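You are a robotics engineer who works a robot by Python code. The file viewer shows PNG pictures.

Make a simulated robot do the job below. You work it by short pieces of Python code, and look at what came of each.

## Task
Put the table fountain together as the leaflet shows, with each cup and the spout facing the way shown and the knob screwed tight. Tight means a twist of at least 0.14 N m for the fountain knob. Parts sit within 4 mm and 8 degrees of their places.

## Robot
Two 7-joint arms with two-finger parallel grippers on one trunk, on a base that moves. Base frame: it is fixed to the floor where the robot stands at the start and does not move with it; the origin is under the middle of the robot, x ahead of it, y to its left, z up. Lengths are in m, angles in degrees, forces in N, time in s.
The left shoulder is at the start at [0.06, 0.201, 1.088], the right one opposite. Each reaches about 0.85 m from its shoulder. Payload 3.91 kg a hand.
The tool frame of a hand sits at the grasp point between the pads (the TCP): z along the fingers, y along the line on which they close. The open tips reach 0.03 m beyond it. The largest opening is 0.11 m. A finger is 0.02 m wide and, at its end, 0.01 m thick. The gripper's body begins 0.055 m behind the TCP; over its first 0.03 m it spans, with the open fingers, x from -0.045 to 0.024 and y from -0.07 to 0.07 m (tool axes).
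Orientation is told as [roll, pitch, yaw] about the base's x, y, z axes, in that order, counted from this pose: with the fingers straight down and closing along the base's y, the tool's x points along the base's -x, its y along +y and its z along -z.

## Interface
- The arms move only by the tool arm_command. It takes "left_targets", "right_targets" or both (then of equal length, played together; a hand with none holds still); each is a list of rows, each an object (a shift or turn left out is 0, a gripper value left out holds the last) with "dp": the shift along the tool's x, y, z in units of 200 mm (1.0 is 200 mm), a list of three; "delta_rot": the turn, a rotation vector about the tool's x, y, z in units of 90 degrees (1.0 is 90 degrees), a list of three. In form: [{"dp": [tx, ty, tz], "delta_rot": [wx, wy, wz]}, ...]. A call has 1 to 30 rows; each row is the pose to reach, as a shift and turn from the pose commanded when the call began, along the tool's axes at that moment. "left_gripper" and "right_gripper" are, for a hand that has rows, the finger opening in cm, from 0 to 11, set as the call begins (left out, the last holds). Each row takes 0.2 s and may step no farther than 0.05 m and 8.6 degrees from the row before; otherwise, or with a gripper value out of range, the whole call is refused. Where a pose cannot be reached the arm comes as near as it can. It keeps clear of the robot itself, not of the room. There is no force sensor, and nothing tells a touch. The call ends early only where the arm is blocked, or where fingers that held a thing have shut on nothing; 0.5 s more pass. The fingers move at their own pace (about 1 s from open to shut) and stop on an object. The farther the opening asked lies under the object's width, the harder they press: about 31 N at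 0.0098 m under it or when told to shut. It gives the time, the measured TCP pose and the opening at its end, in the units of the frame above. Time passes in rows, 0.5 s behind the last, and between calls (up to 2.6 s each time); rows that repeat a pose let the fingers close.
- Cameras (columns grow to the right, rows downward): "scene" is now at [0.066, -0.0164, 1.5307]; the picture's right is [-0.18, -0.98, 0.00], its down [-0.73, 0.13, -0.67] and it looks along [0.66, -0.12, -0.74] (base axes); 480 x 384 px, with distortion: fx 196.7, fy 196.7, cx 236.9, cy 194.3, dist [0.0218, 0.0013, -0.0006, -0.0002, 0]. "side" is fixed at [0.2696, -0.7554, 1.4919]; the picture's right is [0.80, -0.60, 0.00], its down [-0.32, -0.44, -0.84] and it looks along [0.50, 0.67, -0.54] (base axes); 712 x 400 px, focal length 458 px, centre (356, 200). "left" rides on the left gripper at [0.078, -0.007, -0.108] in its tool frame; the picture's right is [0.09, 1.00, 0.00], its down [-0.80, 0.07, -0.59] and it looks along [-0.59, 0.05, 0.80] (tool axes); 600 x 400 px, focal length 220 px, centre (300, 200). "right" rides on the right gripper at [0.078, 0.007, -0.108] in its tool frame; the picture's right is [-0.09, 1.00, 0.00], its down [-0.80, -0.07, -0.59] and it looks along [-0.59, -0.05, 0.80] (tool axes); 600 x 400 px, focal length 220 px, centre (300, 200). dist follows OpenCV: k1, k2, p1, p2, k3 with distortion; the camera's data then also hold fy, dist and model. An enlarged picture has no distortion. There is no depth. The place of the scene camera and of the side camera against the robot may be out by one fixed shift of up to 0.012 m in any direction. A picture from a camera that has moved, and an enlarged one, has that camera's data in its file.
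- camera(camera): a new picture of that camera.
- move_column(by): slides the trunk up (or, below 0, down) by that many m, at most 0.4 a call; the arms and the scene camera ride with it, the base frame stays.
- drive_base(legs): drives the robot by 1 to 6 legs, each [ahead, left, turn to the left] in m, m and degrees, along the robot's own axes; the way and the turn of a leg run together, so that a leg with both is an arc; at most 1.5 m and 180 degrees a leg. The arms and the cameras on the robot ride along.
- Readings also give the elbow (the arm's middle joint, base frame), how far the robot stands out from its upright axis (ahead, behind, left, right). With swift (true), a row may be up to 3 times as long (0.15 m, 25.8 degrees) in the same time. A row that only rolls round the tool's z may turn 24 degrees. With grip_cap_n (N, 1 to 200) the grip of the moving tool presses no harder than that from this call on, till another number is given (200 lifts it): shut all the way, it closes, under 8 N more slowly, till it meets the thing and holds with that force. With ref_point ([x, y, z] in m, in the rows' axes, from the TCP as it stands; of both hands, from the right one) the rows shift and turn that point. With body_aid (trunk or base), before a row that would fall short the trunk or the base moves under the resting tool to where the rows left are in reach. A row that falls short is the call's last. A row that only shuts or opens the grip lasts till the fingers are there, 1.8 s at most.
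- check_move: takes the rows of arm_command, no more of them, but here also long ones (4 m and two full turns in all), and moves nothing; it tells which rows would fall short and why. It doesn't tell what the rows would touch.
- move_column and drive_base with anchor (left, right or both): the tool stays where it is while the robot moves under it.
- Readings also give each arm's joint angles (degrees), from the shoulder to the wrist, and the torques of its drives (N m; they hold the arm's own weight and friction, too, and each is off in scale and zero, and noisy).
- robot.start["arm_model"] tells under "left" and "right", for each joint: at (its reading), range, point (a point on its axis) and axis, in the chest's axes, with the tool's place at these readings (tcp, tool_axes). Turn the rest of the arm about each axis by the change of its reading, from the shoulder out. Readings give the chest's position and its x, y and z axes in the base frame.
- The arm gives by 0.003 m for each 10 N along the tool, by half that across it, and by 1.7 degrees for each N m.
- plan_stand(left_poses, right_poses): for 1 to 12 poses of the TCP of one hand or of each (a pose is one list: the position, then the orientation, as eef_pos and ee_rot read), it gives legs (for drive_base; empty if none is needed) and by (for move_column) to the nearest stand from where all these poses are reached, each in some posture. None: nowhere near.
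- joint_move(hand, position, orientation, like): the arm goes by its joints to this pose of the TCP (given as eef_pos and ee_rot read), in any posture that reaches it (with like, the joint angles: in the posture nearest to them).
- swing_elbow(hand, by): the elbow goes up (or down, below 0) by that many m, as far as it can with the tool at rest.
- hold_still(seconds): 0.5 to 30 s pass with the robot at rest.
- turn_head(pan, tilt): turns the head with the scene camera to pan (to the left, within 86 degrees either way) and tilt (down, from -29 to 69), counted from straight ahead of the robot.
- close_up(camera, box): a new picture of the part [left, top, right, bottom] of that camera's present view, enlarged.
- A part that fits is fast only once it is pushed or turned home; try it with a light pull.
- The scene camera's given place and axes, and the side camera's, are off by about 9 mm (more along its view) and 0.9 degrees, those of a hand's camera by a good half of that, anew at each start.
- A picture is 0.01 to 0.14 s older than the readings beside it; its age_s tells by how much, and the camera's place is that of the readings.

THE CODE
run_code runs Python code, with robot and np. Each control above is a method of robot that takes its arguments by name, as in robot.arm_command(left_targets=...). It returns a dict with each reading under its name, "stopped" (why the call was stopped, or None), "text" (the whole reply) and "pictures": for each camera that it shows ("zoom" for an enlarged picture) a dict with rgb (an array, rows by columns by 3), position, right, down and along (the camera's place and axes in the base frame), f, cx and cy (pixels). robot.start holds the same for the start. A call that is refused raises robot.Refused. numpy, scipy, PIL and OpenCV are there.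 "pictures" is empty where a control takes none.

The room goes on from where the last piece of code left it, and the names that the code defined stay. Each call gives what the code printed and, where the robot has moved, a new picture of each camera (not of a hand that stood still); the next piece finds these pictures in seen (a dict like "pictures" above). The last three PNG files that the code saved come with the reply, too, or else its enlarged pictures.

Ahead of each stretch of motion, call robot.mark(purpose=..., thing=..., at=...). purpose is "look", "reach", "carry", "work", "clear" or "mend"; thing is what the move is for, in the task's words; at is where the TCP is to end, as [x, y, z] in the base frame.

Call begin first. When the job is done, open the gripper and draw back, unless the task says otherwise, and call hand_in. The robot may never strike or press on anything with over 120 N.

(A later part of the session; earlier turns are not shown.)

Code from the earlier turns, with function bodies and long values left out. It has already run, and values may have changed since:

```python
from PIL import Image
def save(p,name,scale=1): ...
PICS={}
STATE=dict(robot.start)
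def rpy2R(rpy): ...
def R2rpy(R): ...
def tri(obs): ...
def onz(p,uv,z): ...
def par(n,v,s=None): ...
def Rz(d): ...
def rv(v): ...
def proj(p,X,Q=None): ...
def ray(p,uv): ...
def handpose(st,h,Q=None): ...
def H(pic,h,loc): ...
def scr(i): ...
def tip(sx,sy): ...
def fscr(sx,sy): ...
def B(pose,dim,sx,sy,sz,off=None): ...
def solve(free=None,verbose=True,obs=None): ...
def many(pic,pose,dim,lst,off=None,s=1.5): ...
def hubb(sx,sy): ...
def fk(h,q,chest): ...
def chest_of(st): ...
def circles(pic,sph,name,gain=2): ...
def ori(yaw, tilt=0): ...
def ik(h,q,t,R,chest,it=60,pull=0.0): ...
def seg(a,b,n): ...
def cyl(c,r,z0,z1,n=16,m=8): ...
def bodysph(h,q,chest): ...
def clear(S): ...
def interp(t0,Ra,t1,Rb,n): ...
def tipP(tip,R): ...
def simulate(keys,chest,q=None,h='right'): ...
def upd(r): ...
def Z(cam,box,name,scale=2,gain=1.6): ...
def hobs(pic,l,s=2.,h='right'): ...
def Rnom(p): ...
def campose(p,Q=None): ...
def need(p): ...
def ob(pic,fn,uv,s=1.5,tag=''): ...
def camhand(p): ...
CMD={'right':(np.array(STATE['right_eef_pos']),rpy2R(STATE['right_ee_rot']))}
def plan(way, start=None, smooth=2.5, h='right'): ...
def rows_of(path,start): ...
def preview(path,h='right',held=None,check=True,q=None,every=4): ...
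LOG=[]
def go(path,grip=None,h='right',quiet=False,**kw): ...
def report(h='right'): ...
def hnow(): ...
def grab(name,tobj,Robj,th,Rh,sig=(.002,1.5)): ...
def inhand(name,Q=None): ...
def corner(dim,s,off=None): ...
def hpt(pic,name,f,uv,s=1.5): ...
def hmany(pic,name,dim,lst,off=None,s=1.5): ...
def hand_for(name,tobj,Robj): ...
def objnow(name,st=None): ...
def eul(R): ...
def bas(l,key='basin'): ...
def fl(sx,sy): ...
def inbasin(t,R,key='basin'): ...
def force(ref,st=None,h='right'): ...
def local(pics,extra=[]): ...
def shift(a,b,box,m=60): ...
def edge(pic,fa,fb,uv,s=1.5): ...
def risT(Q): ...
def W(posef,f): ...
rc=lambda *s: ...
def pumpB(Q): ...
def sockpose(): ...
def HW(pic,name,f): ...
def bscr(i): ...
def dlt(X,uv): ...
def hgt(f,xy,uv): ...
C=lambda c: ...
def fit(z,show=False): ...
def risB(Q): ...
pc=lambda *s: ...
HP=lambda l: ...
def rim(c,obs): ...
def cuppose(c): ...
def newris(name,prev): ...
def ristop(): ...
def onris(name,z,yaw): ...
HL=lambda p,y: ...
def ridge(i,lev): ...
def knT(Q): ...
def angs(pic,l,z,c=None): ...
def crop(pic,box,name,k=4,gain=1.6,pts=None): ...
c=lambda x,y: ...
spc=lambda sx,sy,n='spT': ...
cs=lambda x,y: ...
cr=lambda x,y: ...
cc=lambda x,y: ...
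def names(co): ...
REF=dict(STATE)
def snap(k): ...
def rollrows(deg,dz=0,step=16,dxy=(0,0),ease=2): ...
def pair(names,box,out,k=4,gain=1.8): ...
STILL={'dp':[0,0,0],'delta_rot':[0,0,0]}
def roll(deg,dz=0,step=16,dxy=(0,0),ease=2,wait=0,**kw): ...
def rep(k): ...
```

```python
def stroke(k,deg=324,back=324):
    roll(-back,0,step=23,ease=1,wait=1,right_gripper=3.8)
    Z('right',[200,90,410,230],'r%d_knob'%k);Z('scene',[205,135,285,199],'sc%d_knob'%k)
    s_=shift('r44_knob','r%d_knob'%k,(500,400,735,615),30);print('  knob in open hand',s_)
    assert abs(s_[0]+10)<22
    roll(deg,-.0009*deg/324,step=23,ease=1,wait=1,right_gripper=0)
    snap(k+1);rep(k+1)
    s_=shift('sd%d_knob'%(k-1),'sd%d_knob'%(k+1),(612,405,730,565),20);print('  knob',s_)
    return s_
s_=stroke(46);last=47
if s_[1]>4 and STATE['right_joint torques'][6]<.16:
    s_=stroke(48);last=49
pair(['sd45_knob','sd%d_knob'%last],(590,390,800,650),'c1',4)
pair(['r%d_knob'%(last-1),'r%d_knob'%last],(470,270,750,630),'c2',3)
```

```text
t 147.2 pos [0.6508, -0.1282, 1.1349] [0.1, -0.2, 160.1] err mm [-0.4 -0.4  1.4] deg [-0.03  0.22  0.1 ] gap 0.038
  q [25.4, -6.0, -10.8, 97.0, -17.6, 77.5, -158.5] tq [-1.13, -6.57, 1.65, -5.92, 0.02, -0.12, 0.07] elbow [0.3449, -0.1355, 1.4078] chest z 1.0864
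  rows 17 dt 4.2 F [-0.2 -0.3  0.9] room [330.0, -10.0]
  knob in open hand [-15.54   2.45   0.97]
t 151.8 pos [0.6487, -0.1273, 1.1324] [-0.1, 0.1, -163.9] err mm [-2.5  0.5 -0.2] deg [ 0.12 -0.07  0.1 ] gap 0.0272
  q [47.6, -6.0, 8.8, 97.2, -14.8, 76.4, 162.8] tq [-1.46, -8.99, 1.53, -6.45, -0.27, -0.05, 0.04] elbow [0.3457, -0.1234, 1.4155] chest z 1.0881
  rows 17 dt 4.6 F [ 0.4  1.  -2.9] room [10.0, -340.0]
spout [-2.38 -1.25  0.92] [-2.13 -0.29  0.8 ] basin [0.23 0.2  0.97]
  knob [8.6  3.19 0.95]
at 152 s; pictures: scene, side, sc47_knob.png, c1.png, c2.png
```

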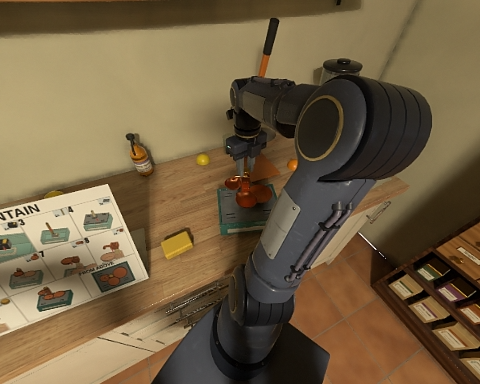

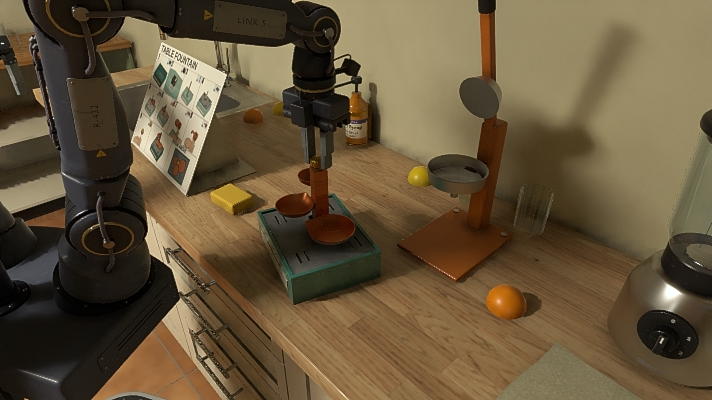

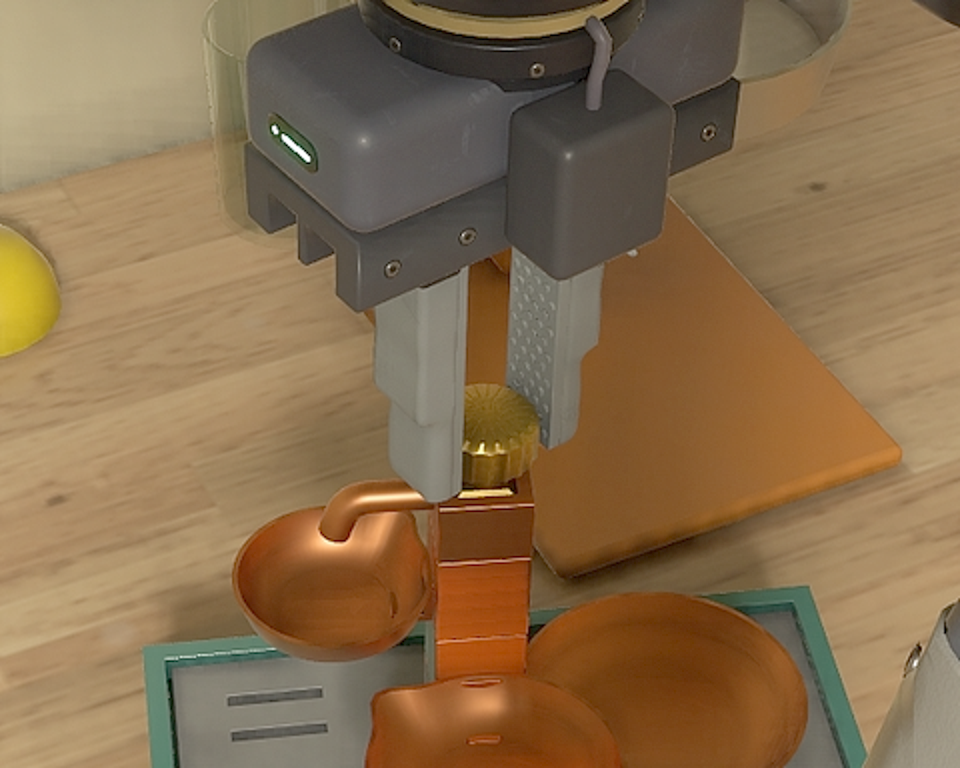

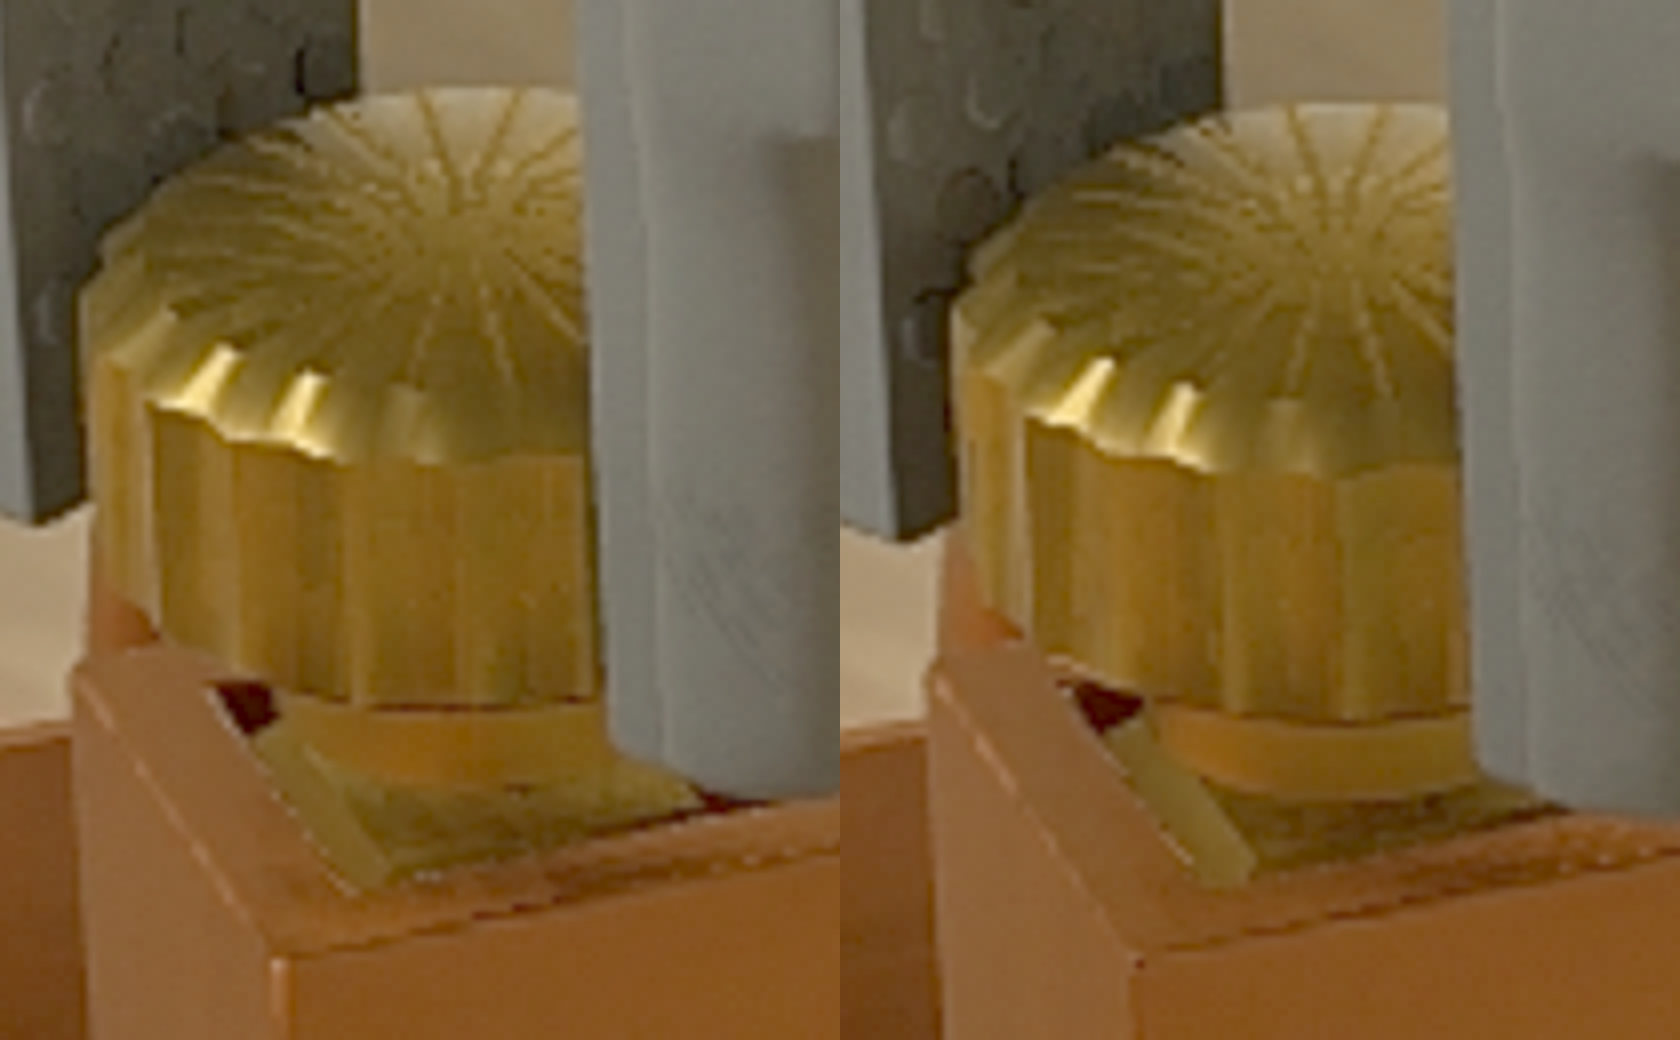

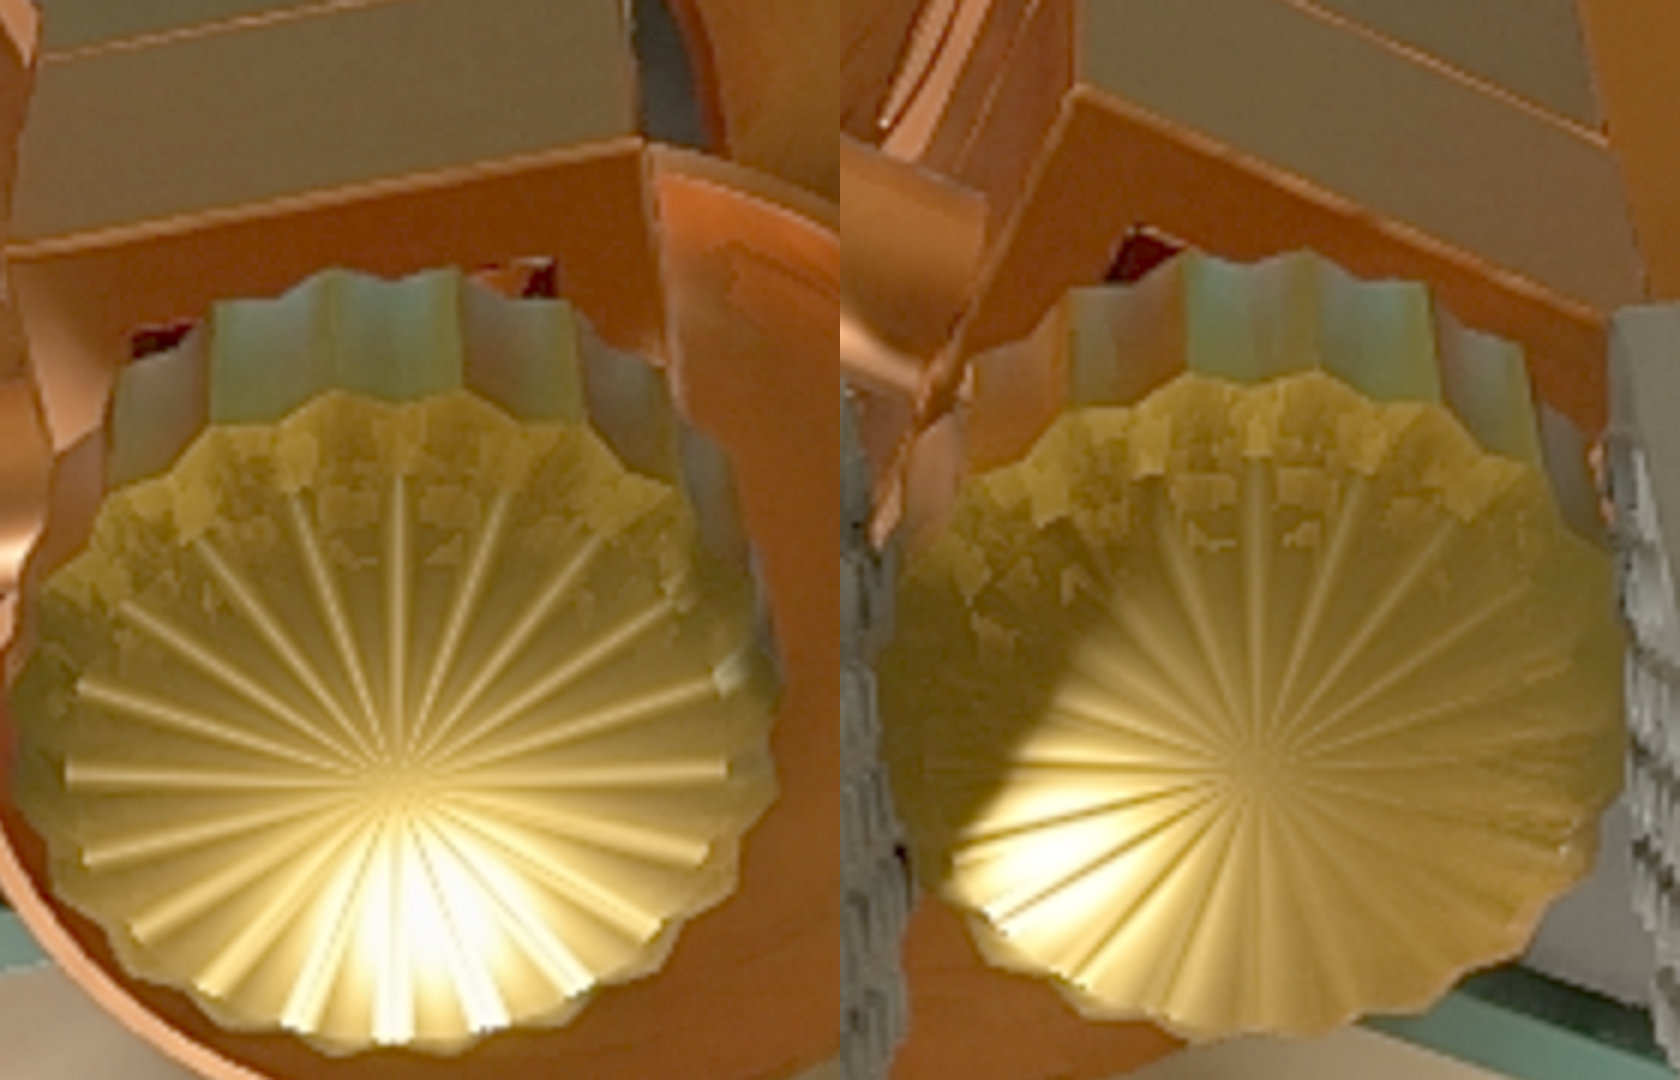

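```python
def stroke(k,deg=324,back=324,up=.0007,down=.0016):
    roll(-back,up,step=23,ease=1,wait=1,right_gripper=3.8)
    Z('right',[200,90,410,230],'r%d_knob'%k);Z('scene',[205,135,285,199],'sc%d_knob'%k)
    s_=shift('r44_knob','r%d_knob'%k,(500,400,735,615),30);print('  knob in open hand',s_)
    assert abs(s_[0]+10)<22
    roll(deg,-down,step=23,ease=1,wait=1,right_gripper=0)
    snap(k+1);rep(k+1)
    s_=shift('sd%d_knob'%(k-1),'sd%d_knob'%(k+1),(618,412,735,570),20);print('  knob',s_,shift('sc%d_knob'%(k-1),'sc%d_knob'%(k+1),(466,380,542,487),20))
    pair(['sd%d_knob'%(k-1),'sd%d_knob'%(k+1)],(590,390,800,650),'c1',4)
    pair(['r%d_knob'%k,'r%d_knob'%(k+1)],(470,270,750,630),'c2',3)
    return s_
s_=stroke(48,up=0)
```

```text
t 156.1 pos [0.6489, -0.1271, 1.1326] [-0.2, -0.1, 160.4] err mm [-2.3  0.7  0. ] deg [0.22 0.03 0.4 ] gap 0.0384
  q [23.1, -6.2, -13.0, 97.5, -17.7, 77.0, -158.5] tq [-1.14, -7.08, 1.79, -5.52, -0.08, -0.12, 0.07] elbow [0.344, -0.1366, 1.4055] chest z 1.0882
  rows 17 dt 4.3 F [-0.1 -0.   1.1] room [330.0, -10.0]
  knob in open hand [-16.64  -1.61   0.97]
t 161.0 pos [0.6511, -0.1284, 1.13] [-0.2, 0.0, -164.0] err mm [-0.1 -0.6 -1. ] deg [0.19 0.06 0.  ] gap 0.0268
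  q [45.8, -5.9, 7.1, 97.4, -15.0, 76.2, 163.1] tq [-1.04, -8.86, 1.53, -5.31, -0.28, -0.27, 0.05] elbow [0.3454, -0.122, 1.4117] chest z 1.0879
  rows 17 dt 4.9 F [-0.4  1.   0.1] room [10.0, -340.0]
spout [-2.58 -1.03  0.92] [-2.18 -0.92  0.79] basin [ 0.22 -0.12  0.98]
  knob [-0.16  6.11  0.97] [0.17 2.11 0.91]
at 161 s; pictures: scene, side, sc49_knob.png, c1.png, c2.png
```

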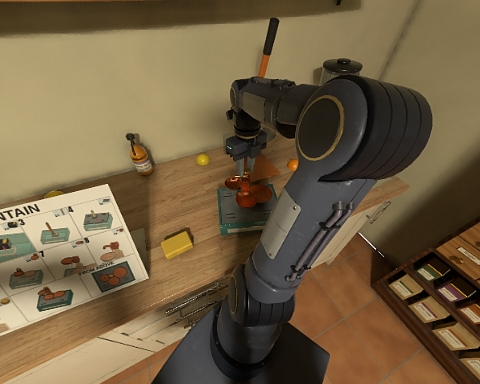

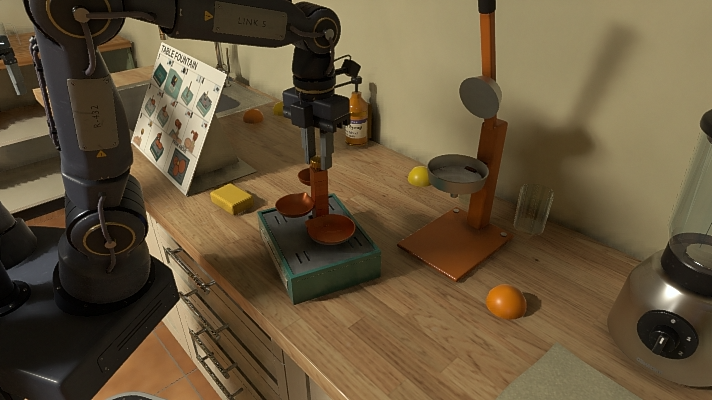

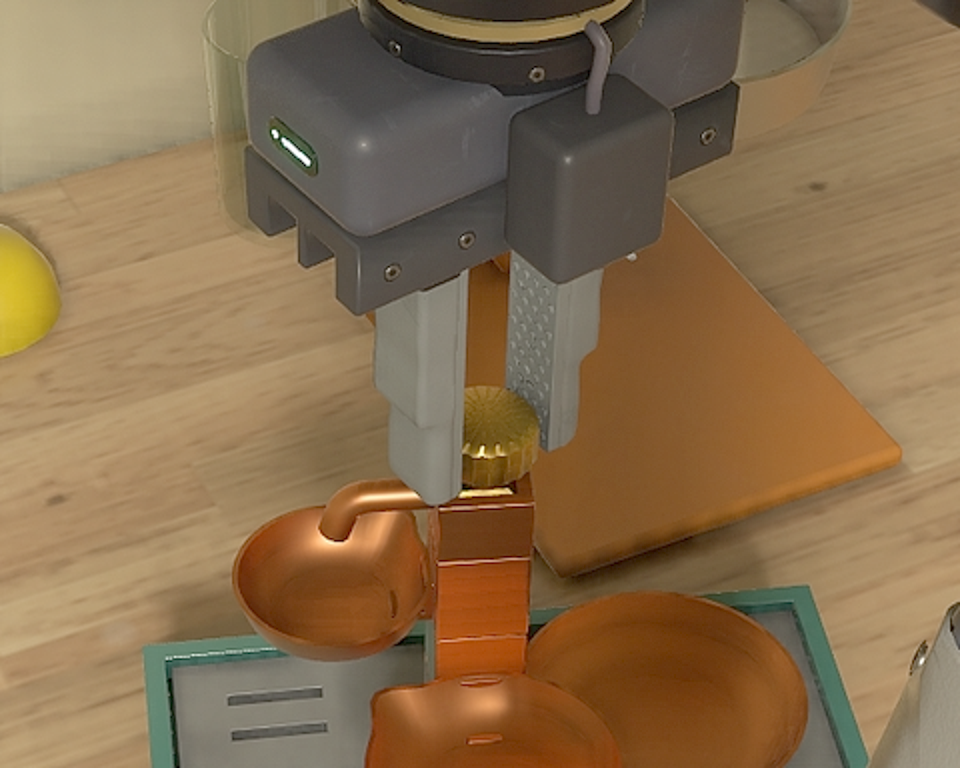

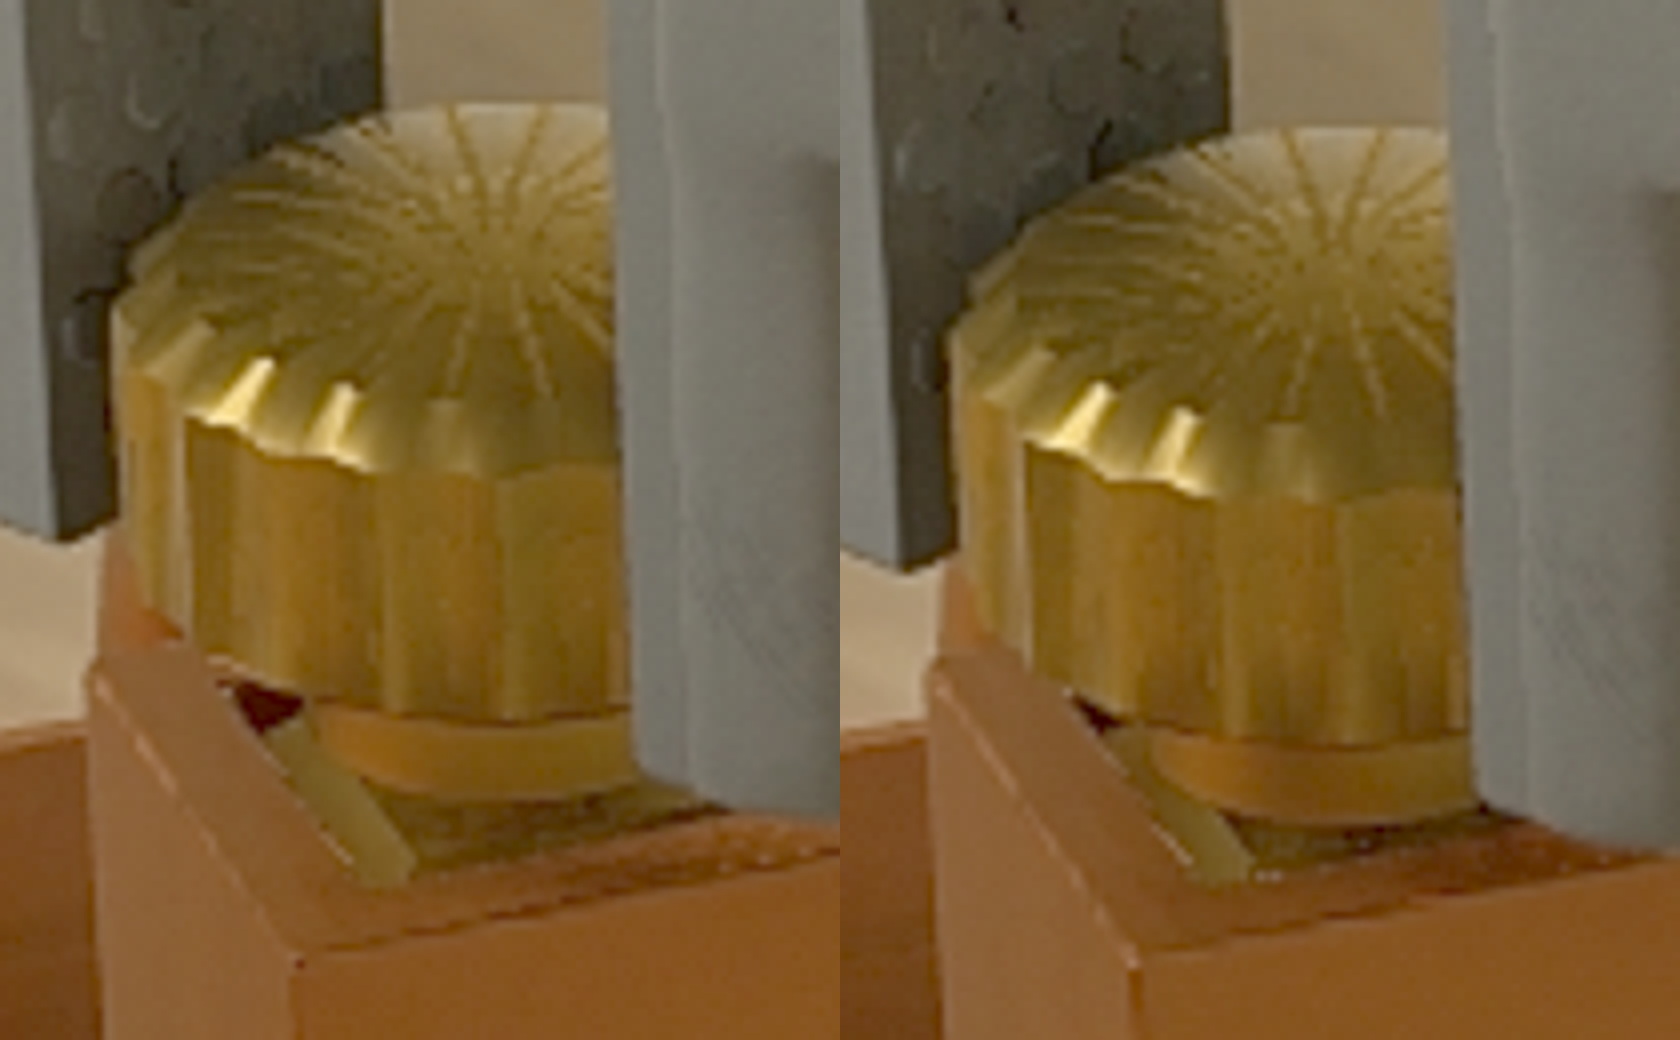

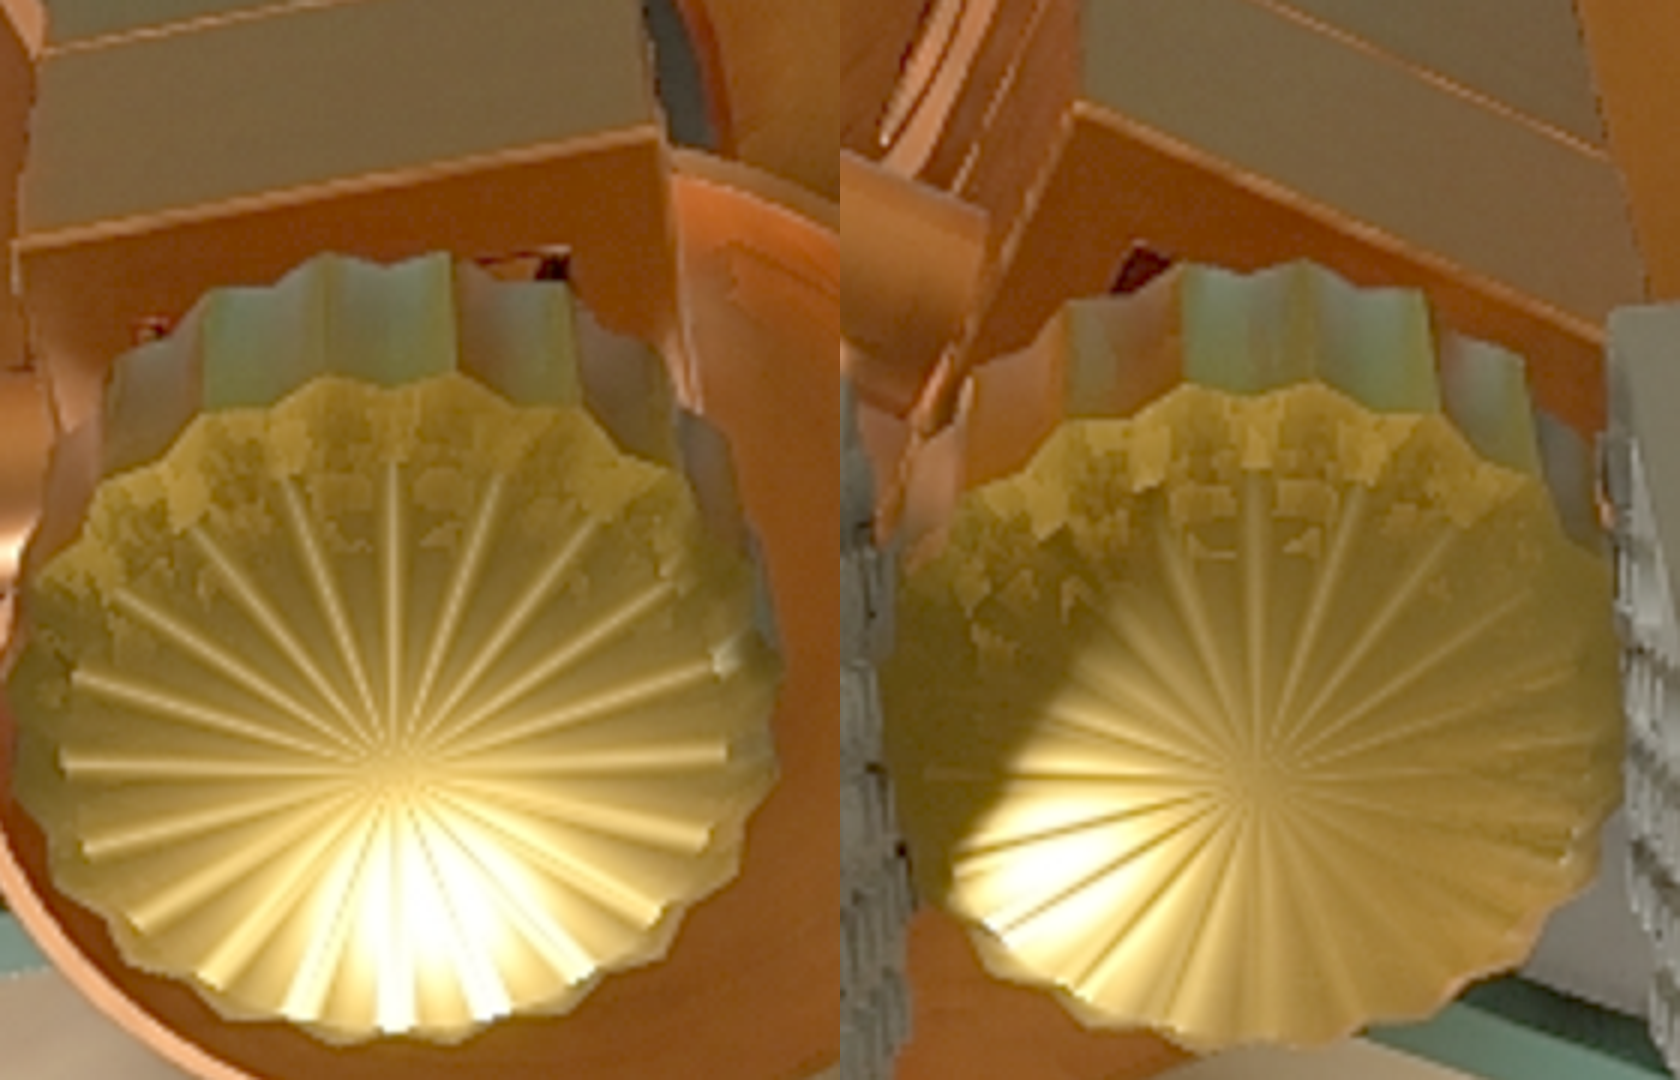

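```python
def stroke(k,deg=324,back=324,up=.0005,down=.0015,cap=8,step=23):
    roll(-back,up,step=23,ease=1,wait=1,right_gripper=3.8)
    Z('right',[200,90,410,230],'r%d_knob'%k);Z('scene',[205,135,285,199],'sc%d_knob'%k)
    s_=shift('r44_knob','r%d_knob'%k,(500,400,735,615),30);print('  knob in open hand',s_)
    assert abs(s_[0]+10)<22
    roll(deg,-down,step=step,ease=1,wait=1,right_gripper=0,grip_cap_n=cap)
    snap(k+1);rep(k+1)
    s_=shift('sd%d_knob'%(k-1),'sd%d_knob'%(k+1),(618,412,735,570),20);print('  knob',s_,shift('sc%d_knob'%(k-1),'sc%d_knob'%(k+1),(466,380,542,487),20))
    pair(['sd%d_knob'%(k-1),'sd%d_knob'%(k+1)],(590,390,800,650),'c1',4)
    pair(['r%d_knob'%k,'r%d_knob'%(k+1)],(470,270,750,630),'c2',3)
    return s_
s_=stroke(50,step=20)
```

```text
t 165.3 pos [0.6508, -0.1281, 1.1302] [0.1, 0.1, 159.9] err mm [-0.4 -0.3 -1.3] deg [-0.13 -0.06 -0.1 ] gap 0.0378
  q [28.3, -6.0, -8.3, 97.5, -17.4, 76.7, -158.6] tq [-1.58, -7.63, 1.59, -5.51, -0.14, 0.01, 0.01] elbow [0.3472, -0.1348, 1.4105] chest z 1.0881
  rows 17 dt 4.3 F [0.6 0.3 0.2] room [330.0, -10.0]
  knob in open hand [-14.44   2.21   0.96]
t 170.5 pos [0.6498, -0.1268, 1.131] [0.1, 0.2, -164.0] err mm [-1.4  1.   1. ] deg [-0.04 -0.22 -0.  ] gap 0.0275
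  q [43.9, -6.2, 5.5, 98.1, -15.5, 75.6, 163.7] tq [-0.92, -9.13, 1.72, -6.26, -0.1, -0.06, 0.06] elbow [0.3462, -0.1243, 1.4124] chest z 1.0881
  rows 19 dt 5.2 F [ 0.4  0.3 -2.7] room [10.0, -340.0]
spout [-4.61 -3.05  0.87] [-5.58 -4.57  0.71] basin [-0.56  1.01  0.93]
  knob [6.98 0.49 0.74] [1.58 0.75 0.78]
at 170 s; pictures: scene, side, sc51_knob.png, c1.png, c2.png
```

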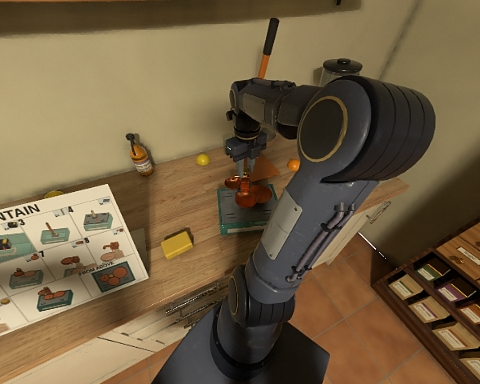

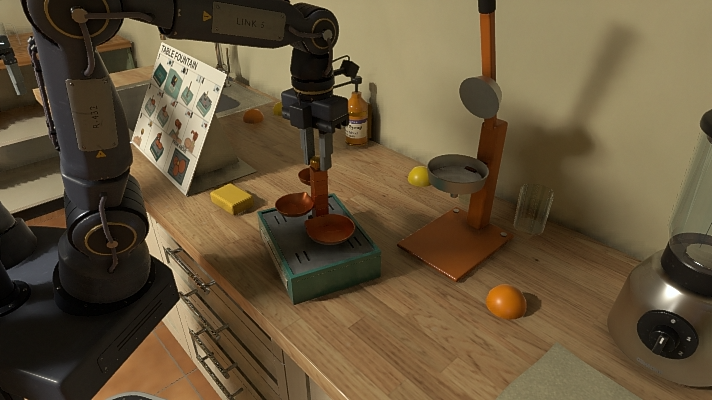

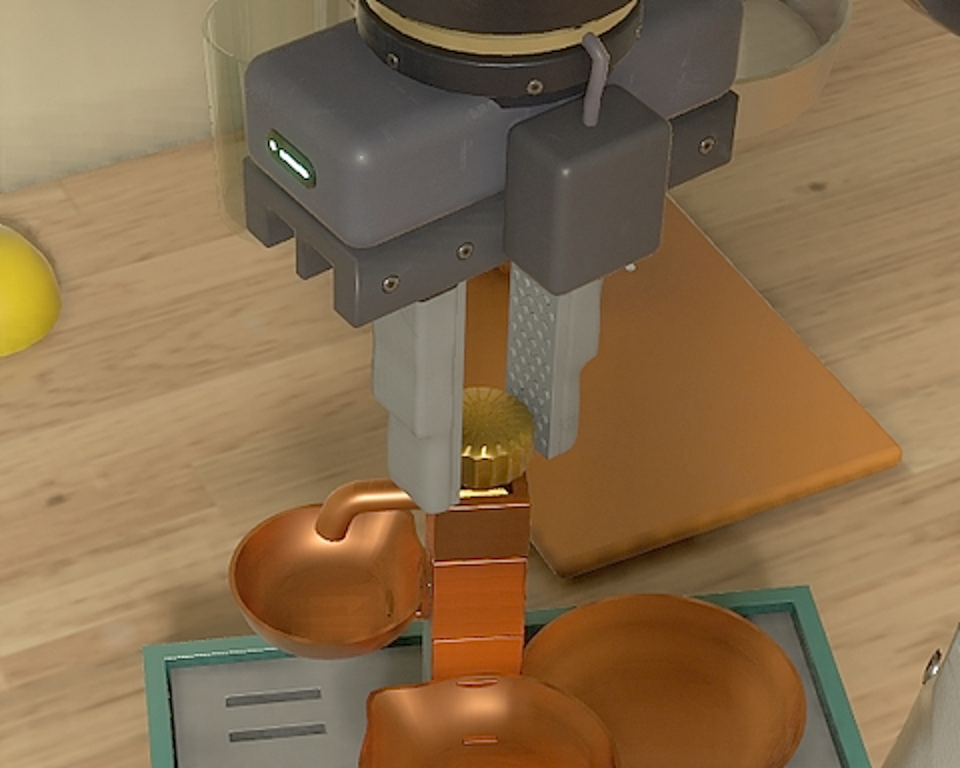

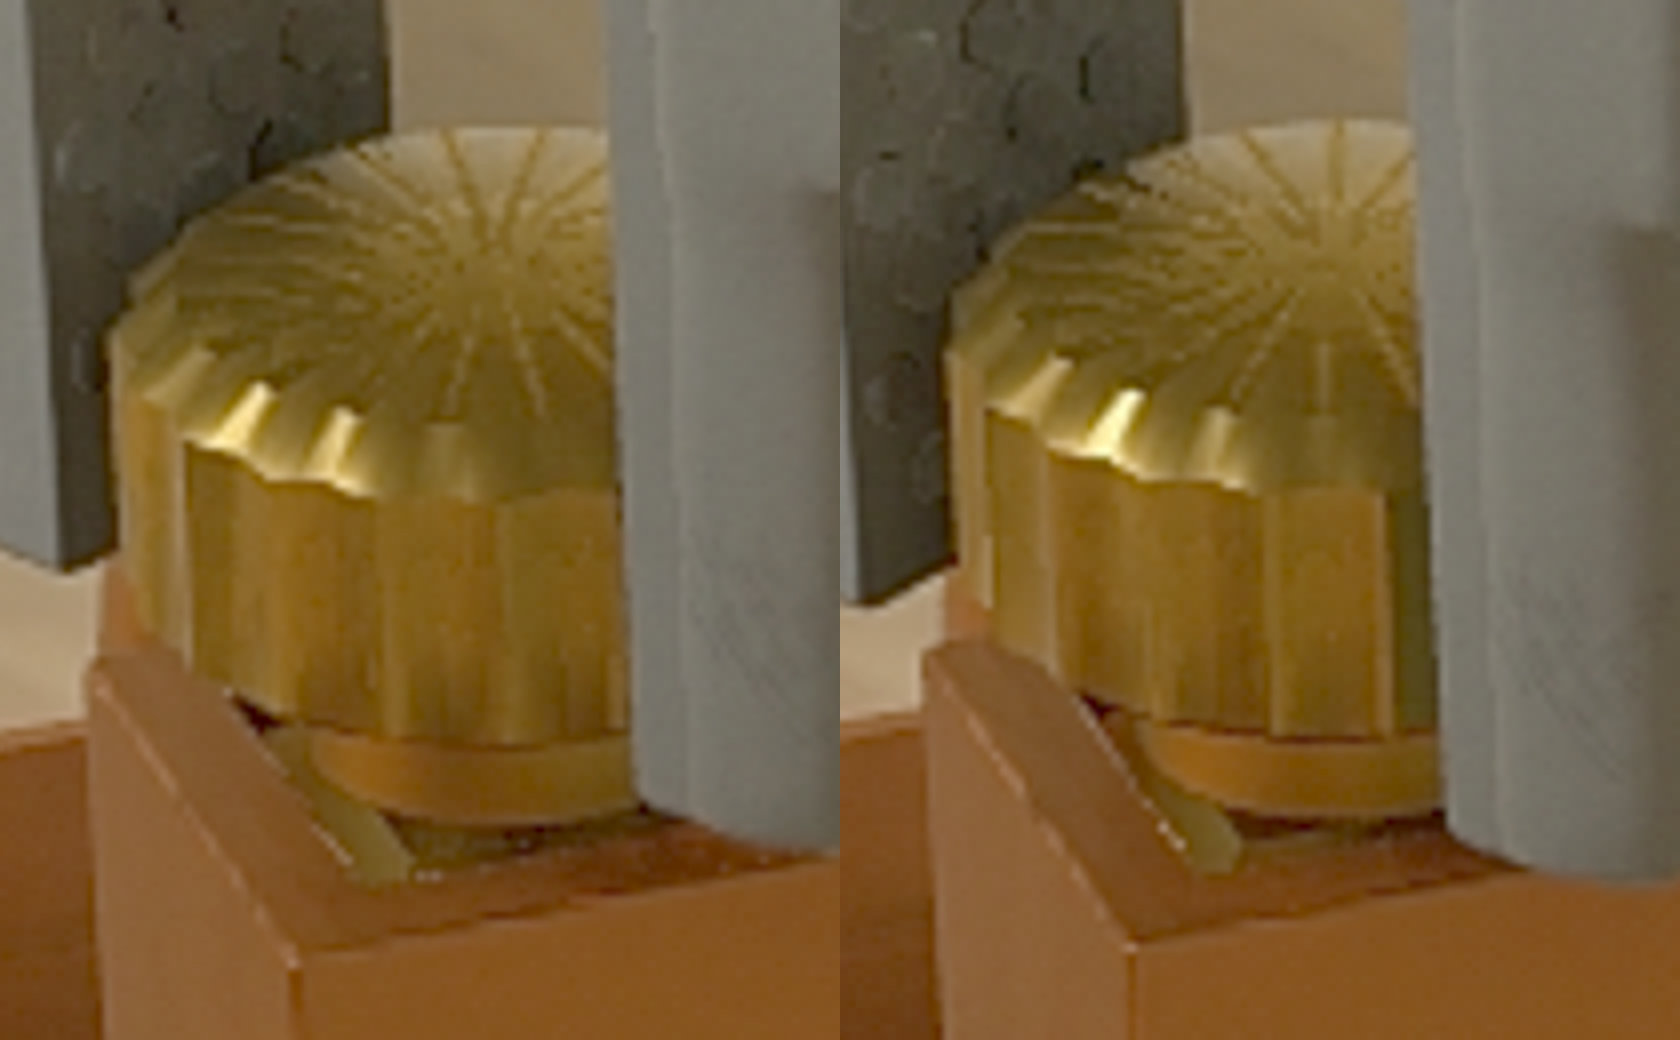

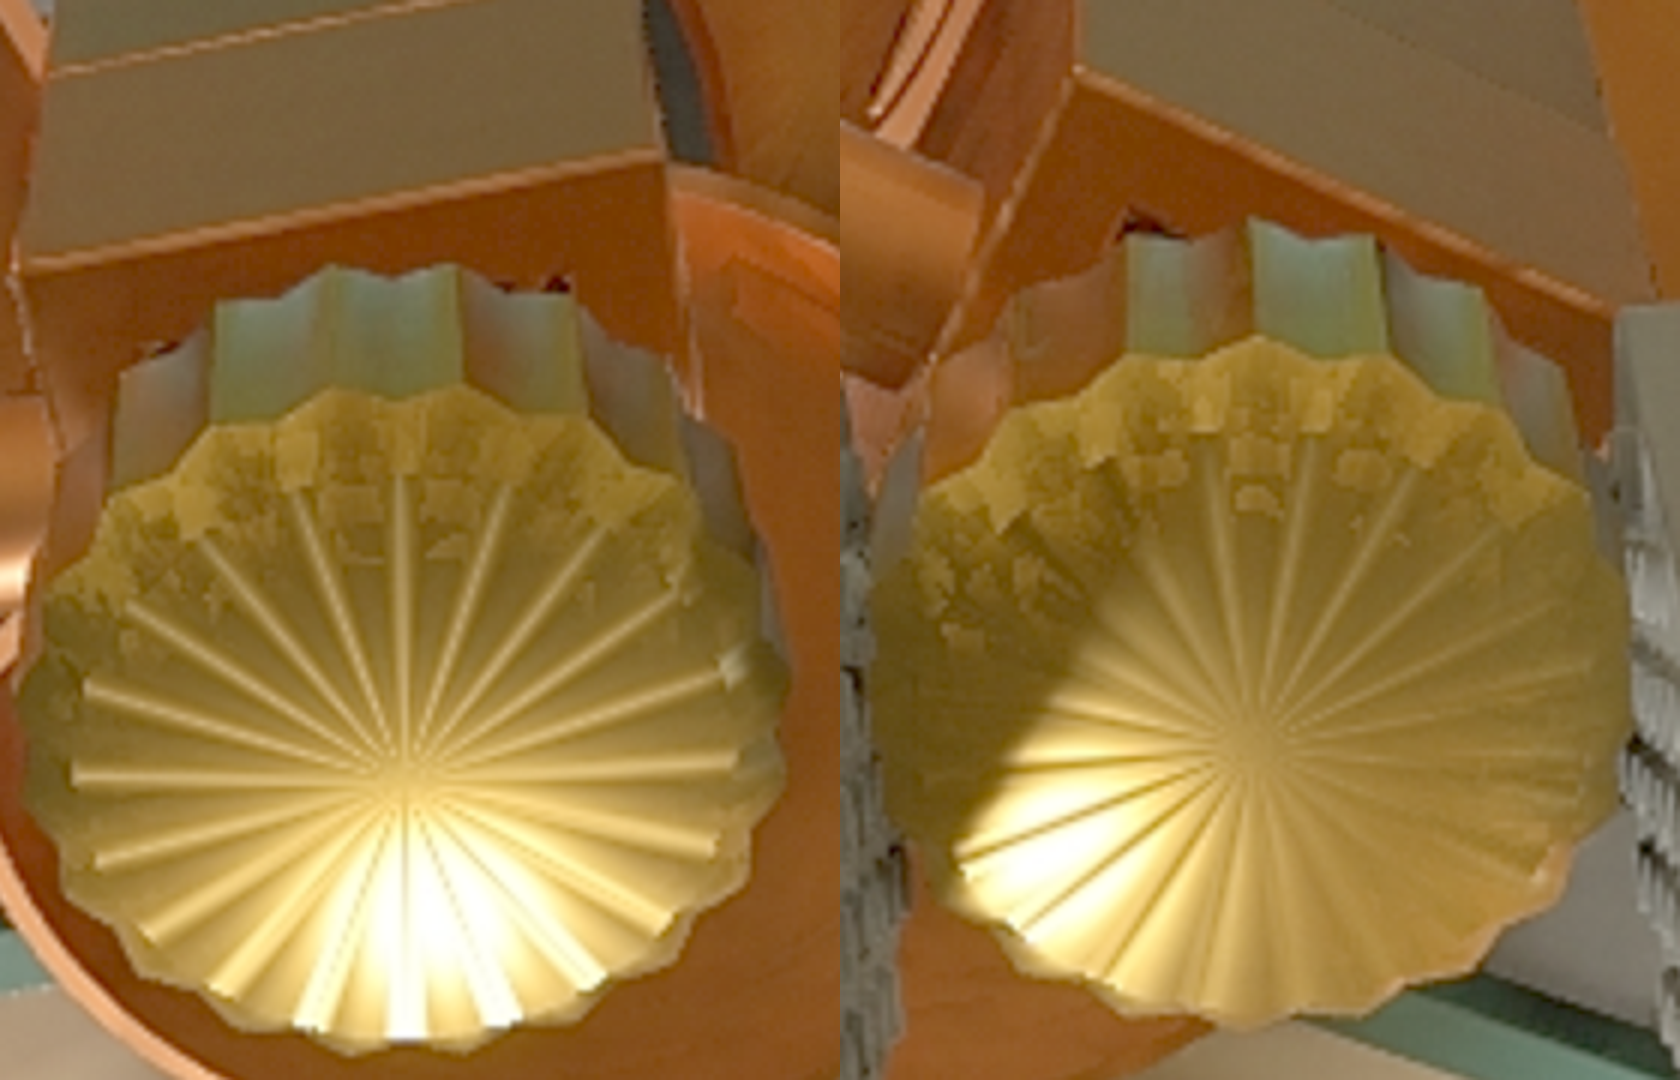

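```python
Image.open('r51_knob.png').save('c1.png');Image.open('sd51_knob.png').save('c2.png');Image.open('leafF.png').save('c3.png')
for i in range(3):
    r=robot.camera(camera='side');print({k:v for k,v in r.items() if k in('clock','right_joint torques','right_eef_pos')})
```

```text
{}
{}
{}
at 170 s; pictures: c1.png, c2.png, c3.png
```

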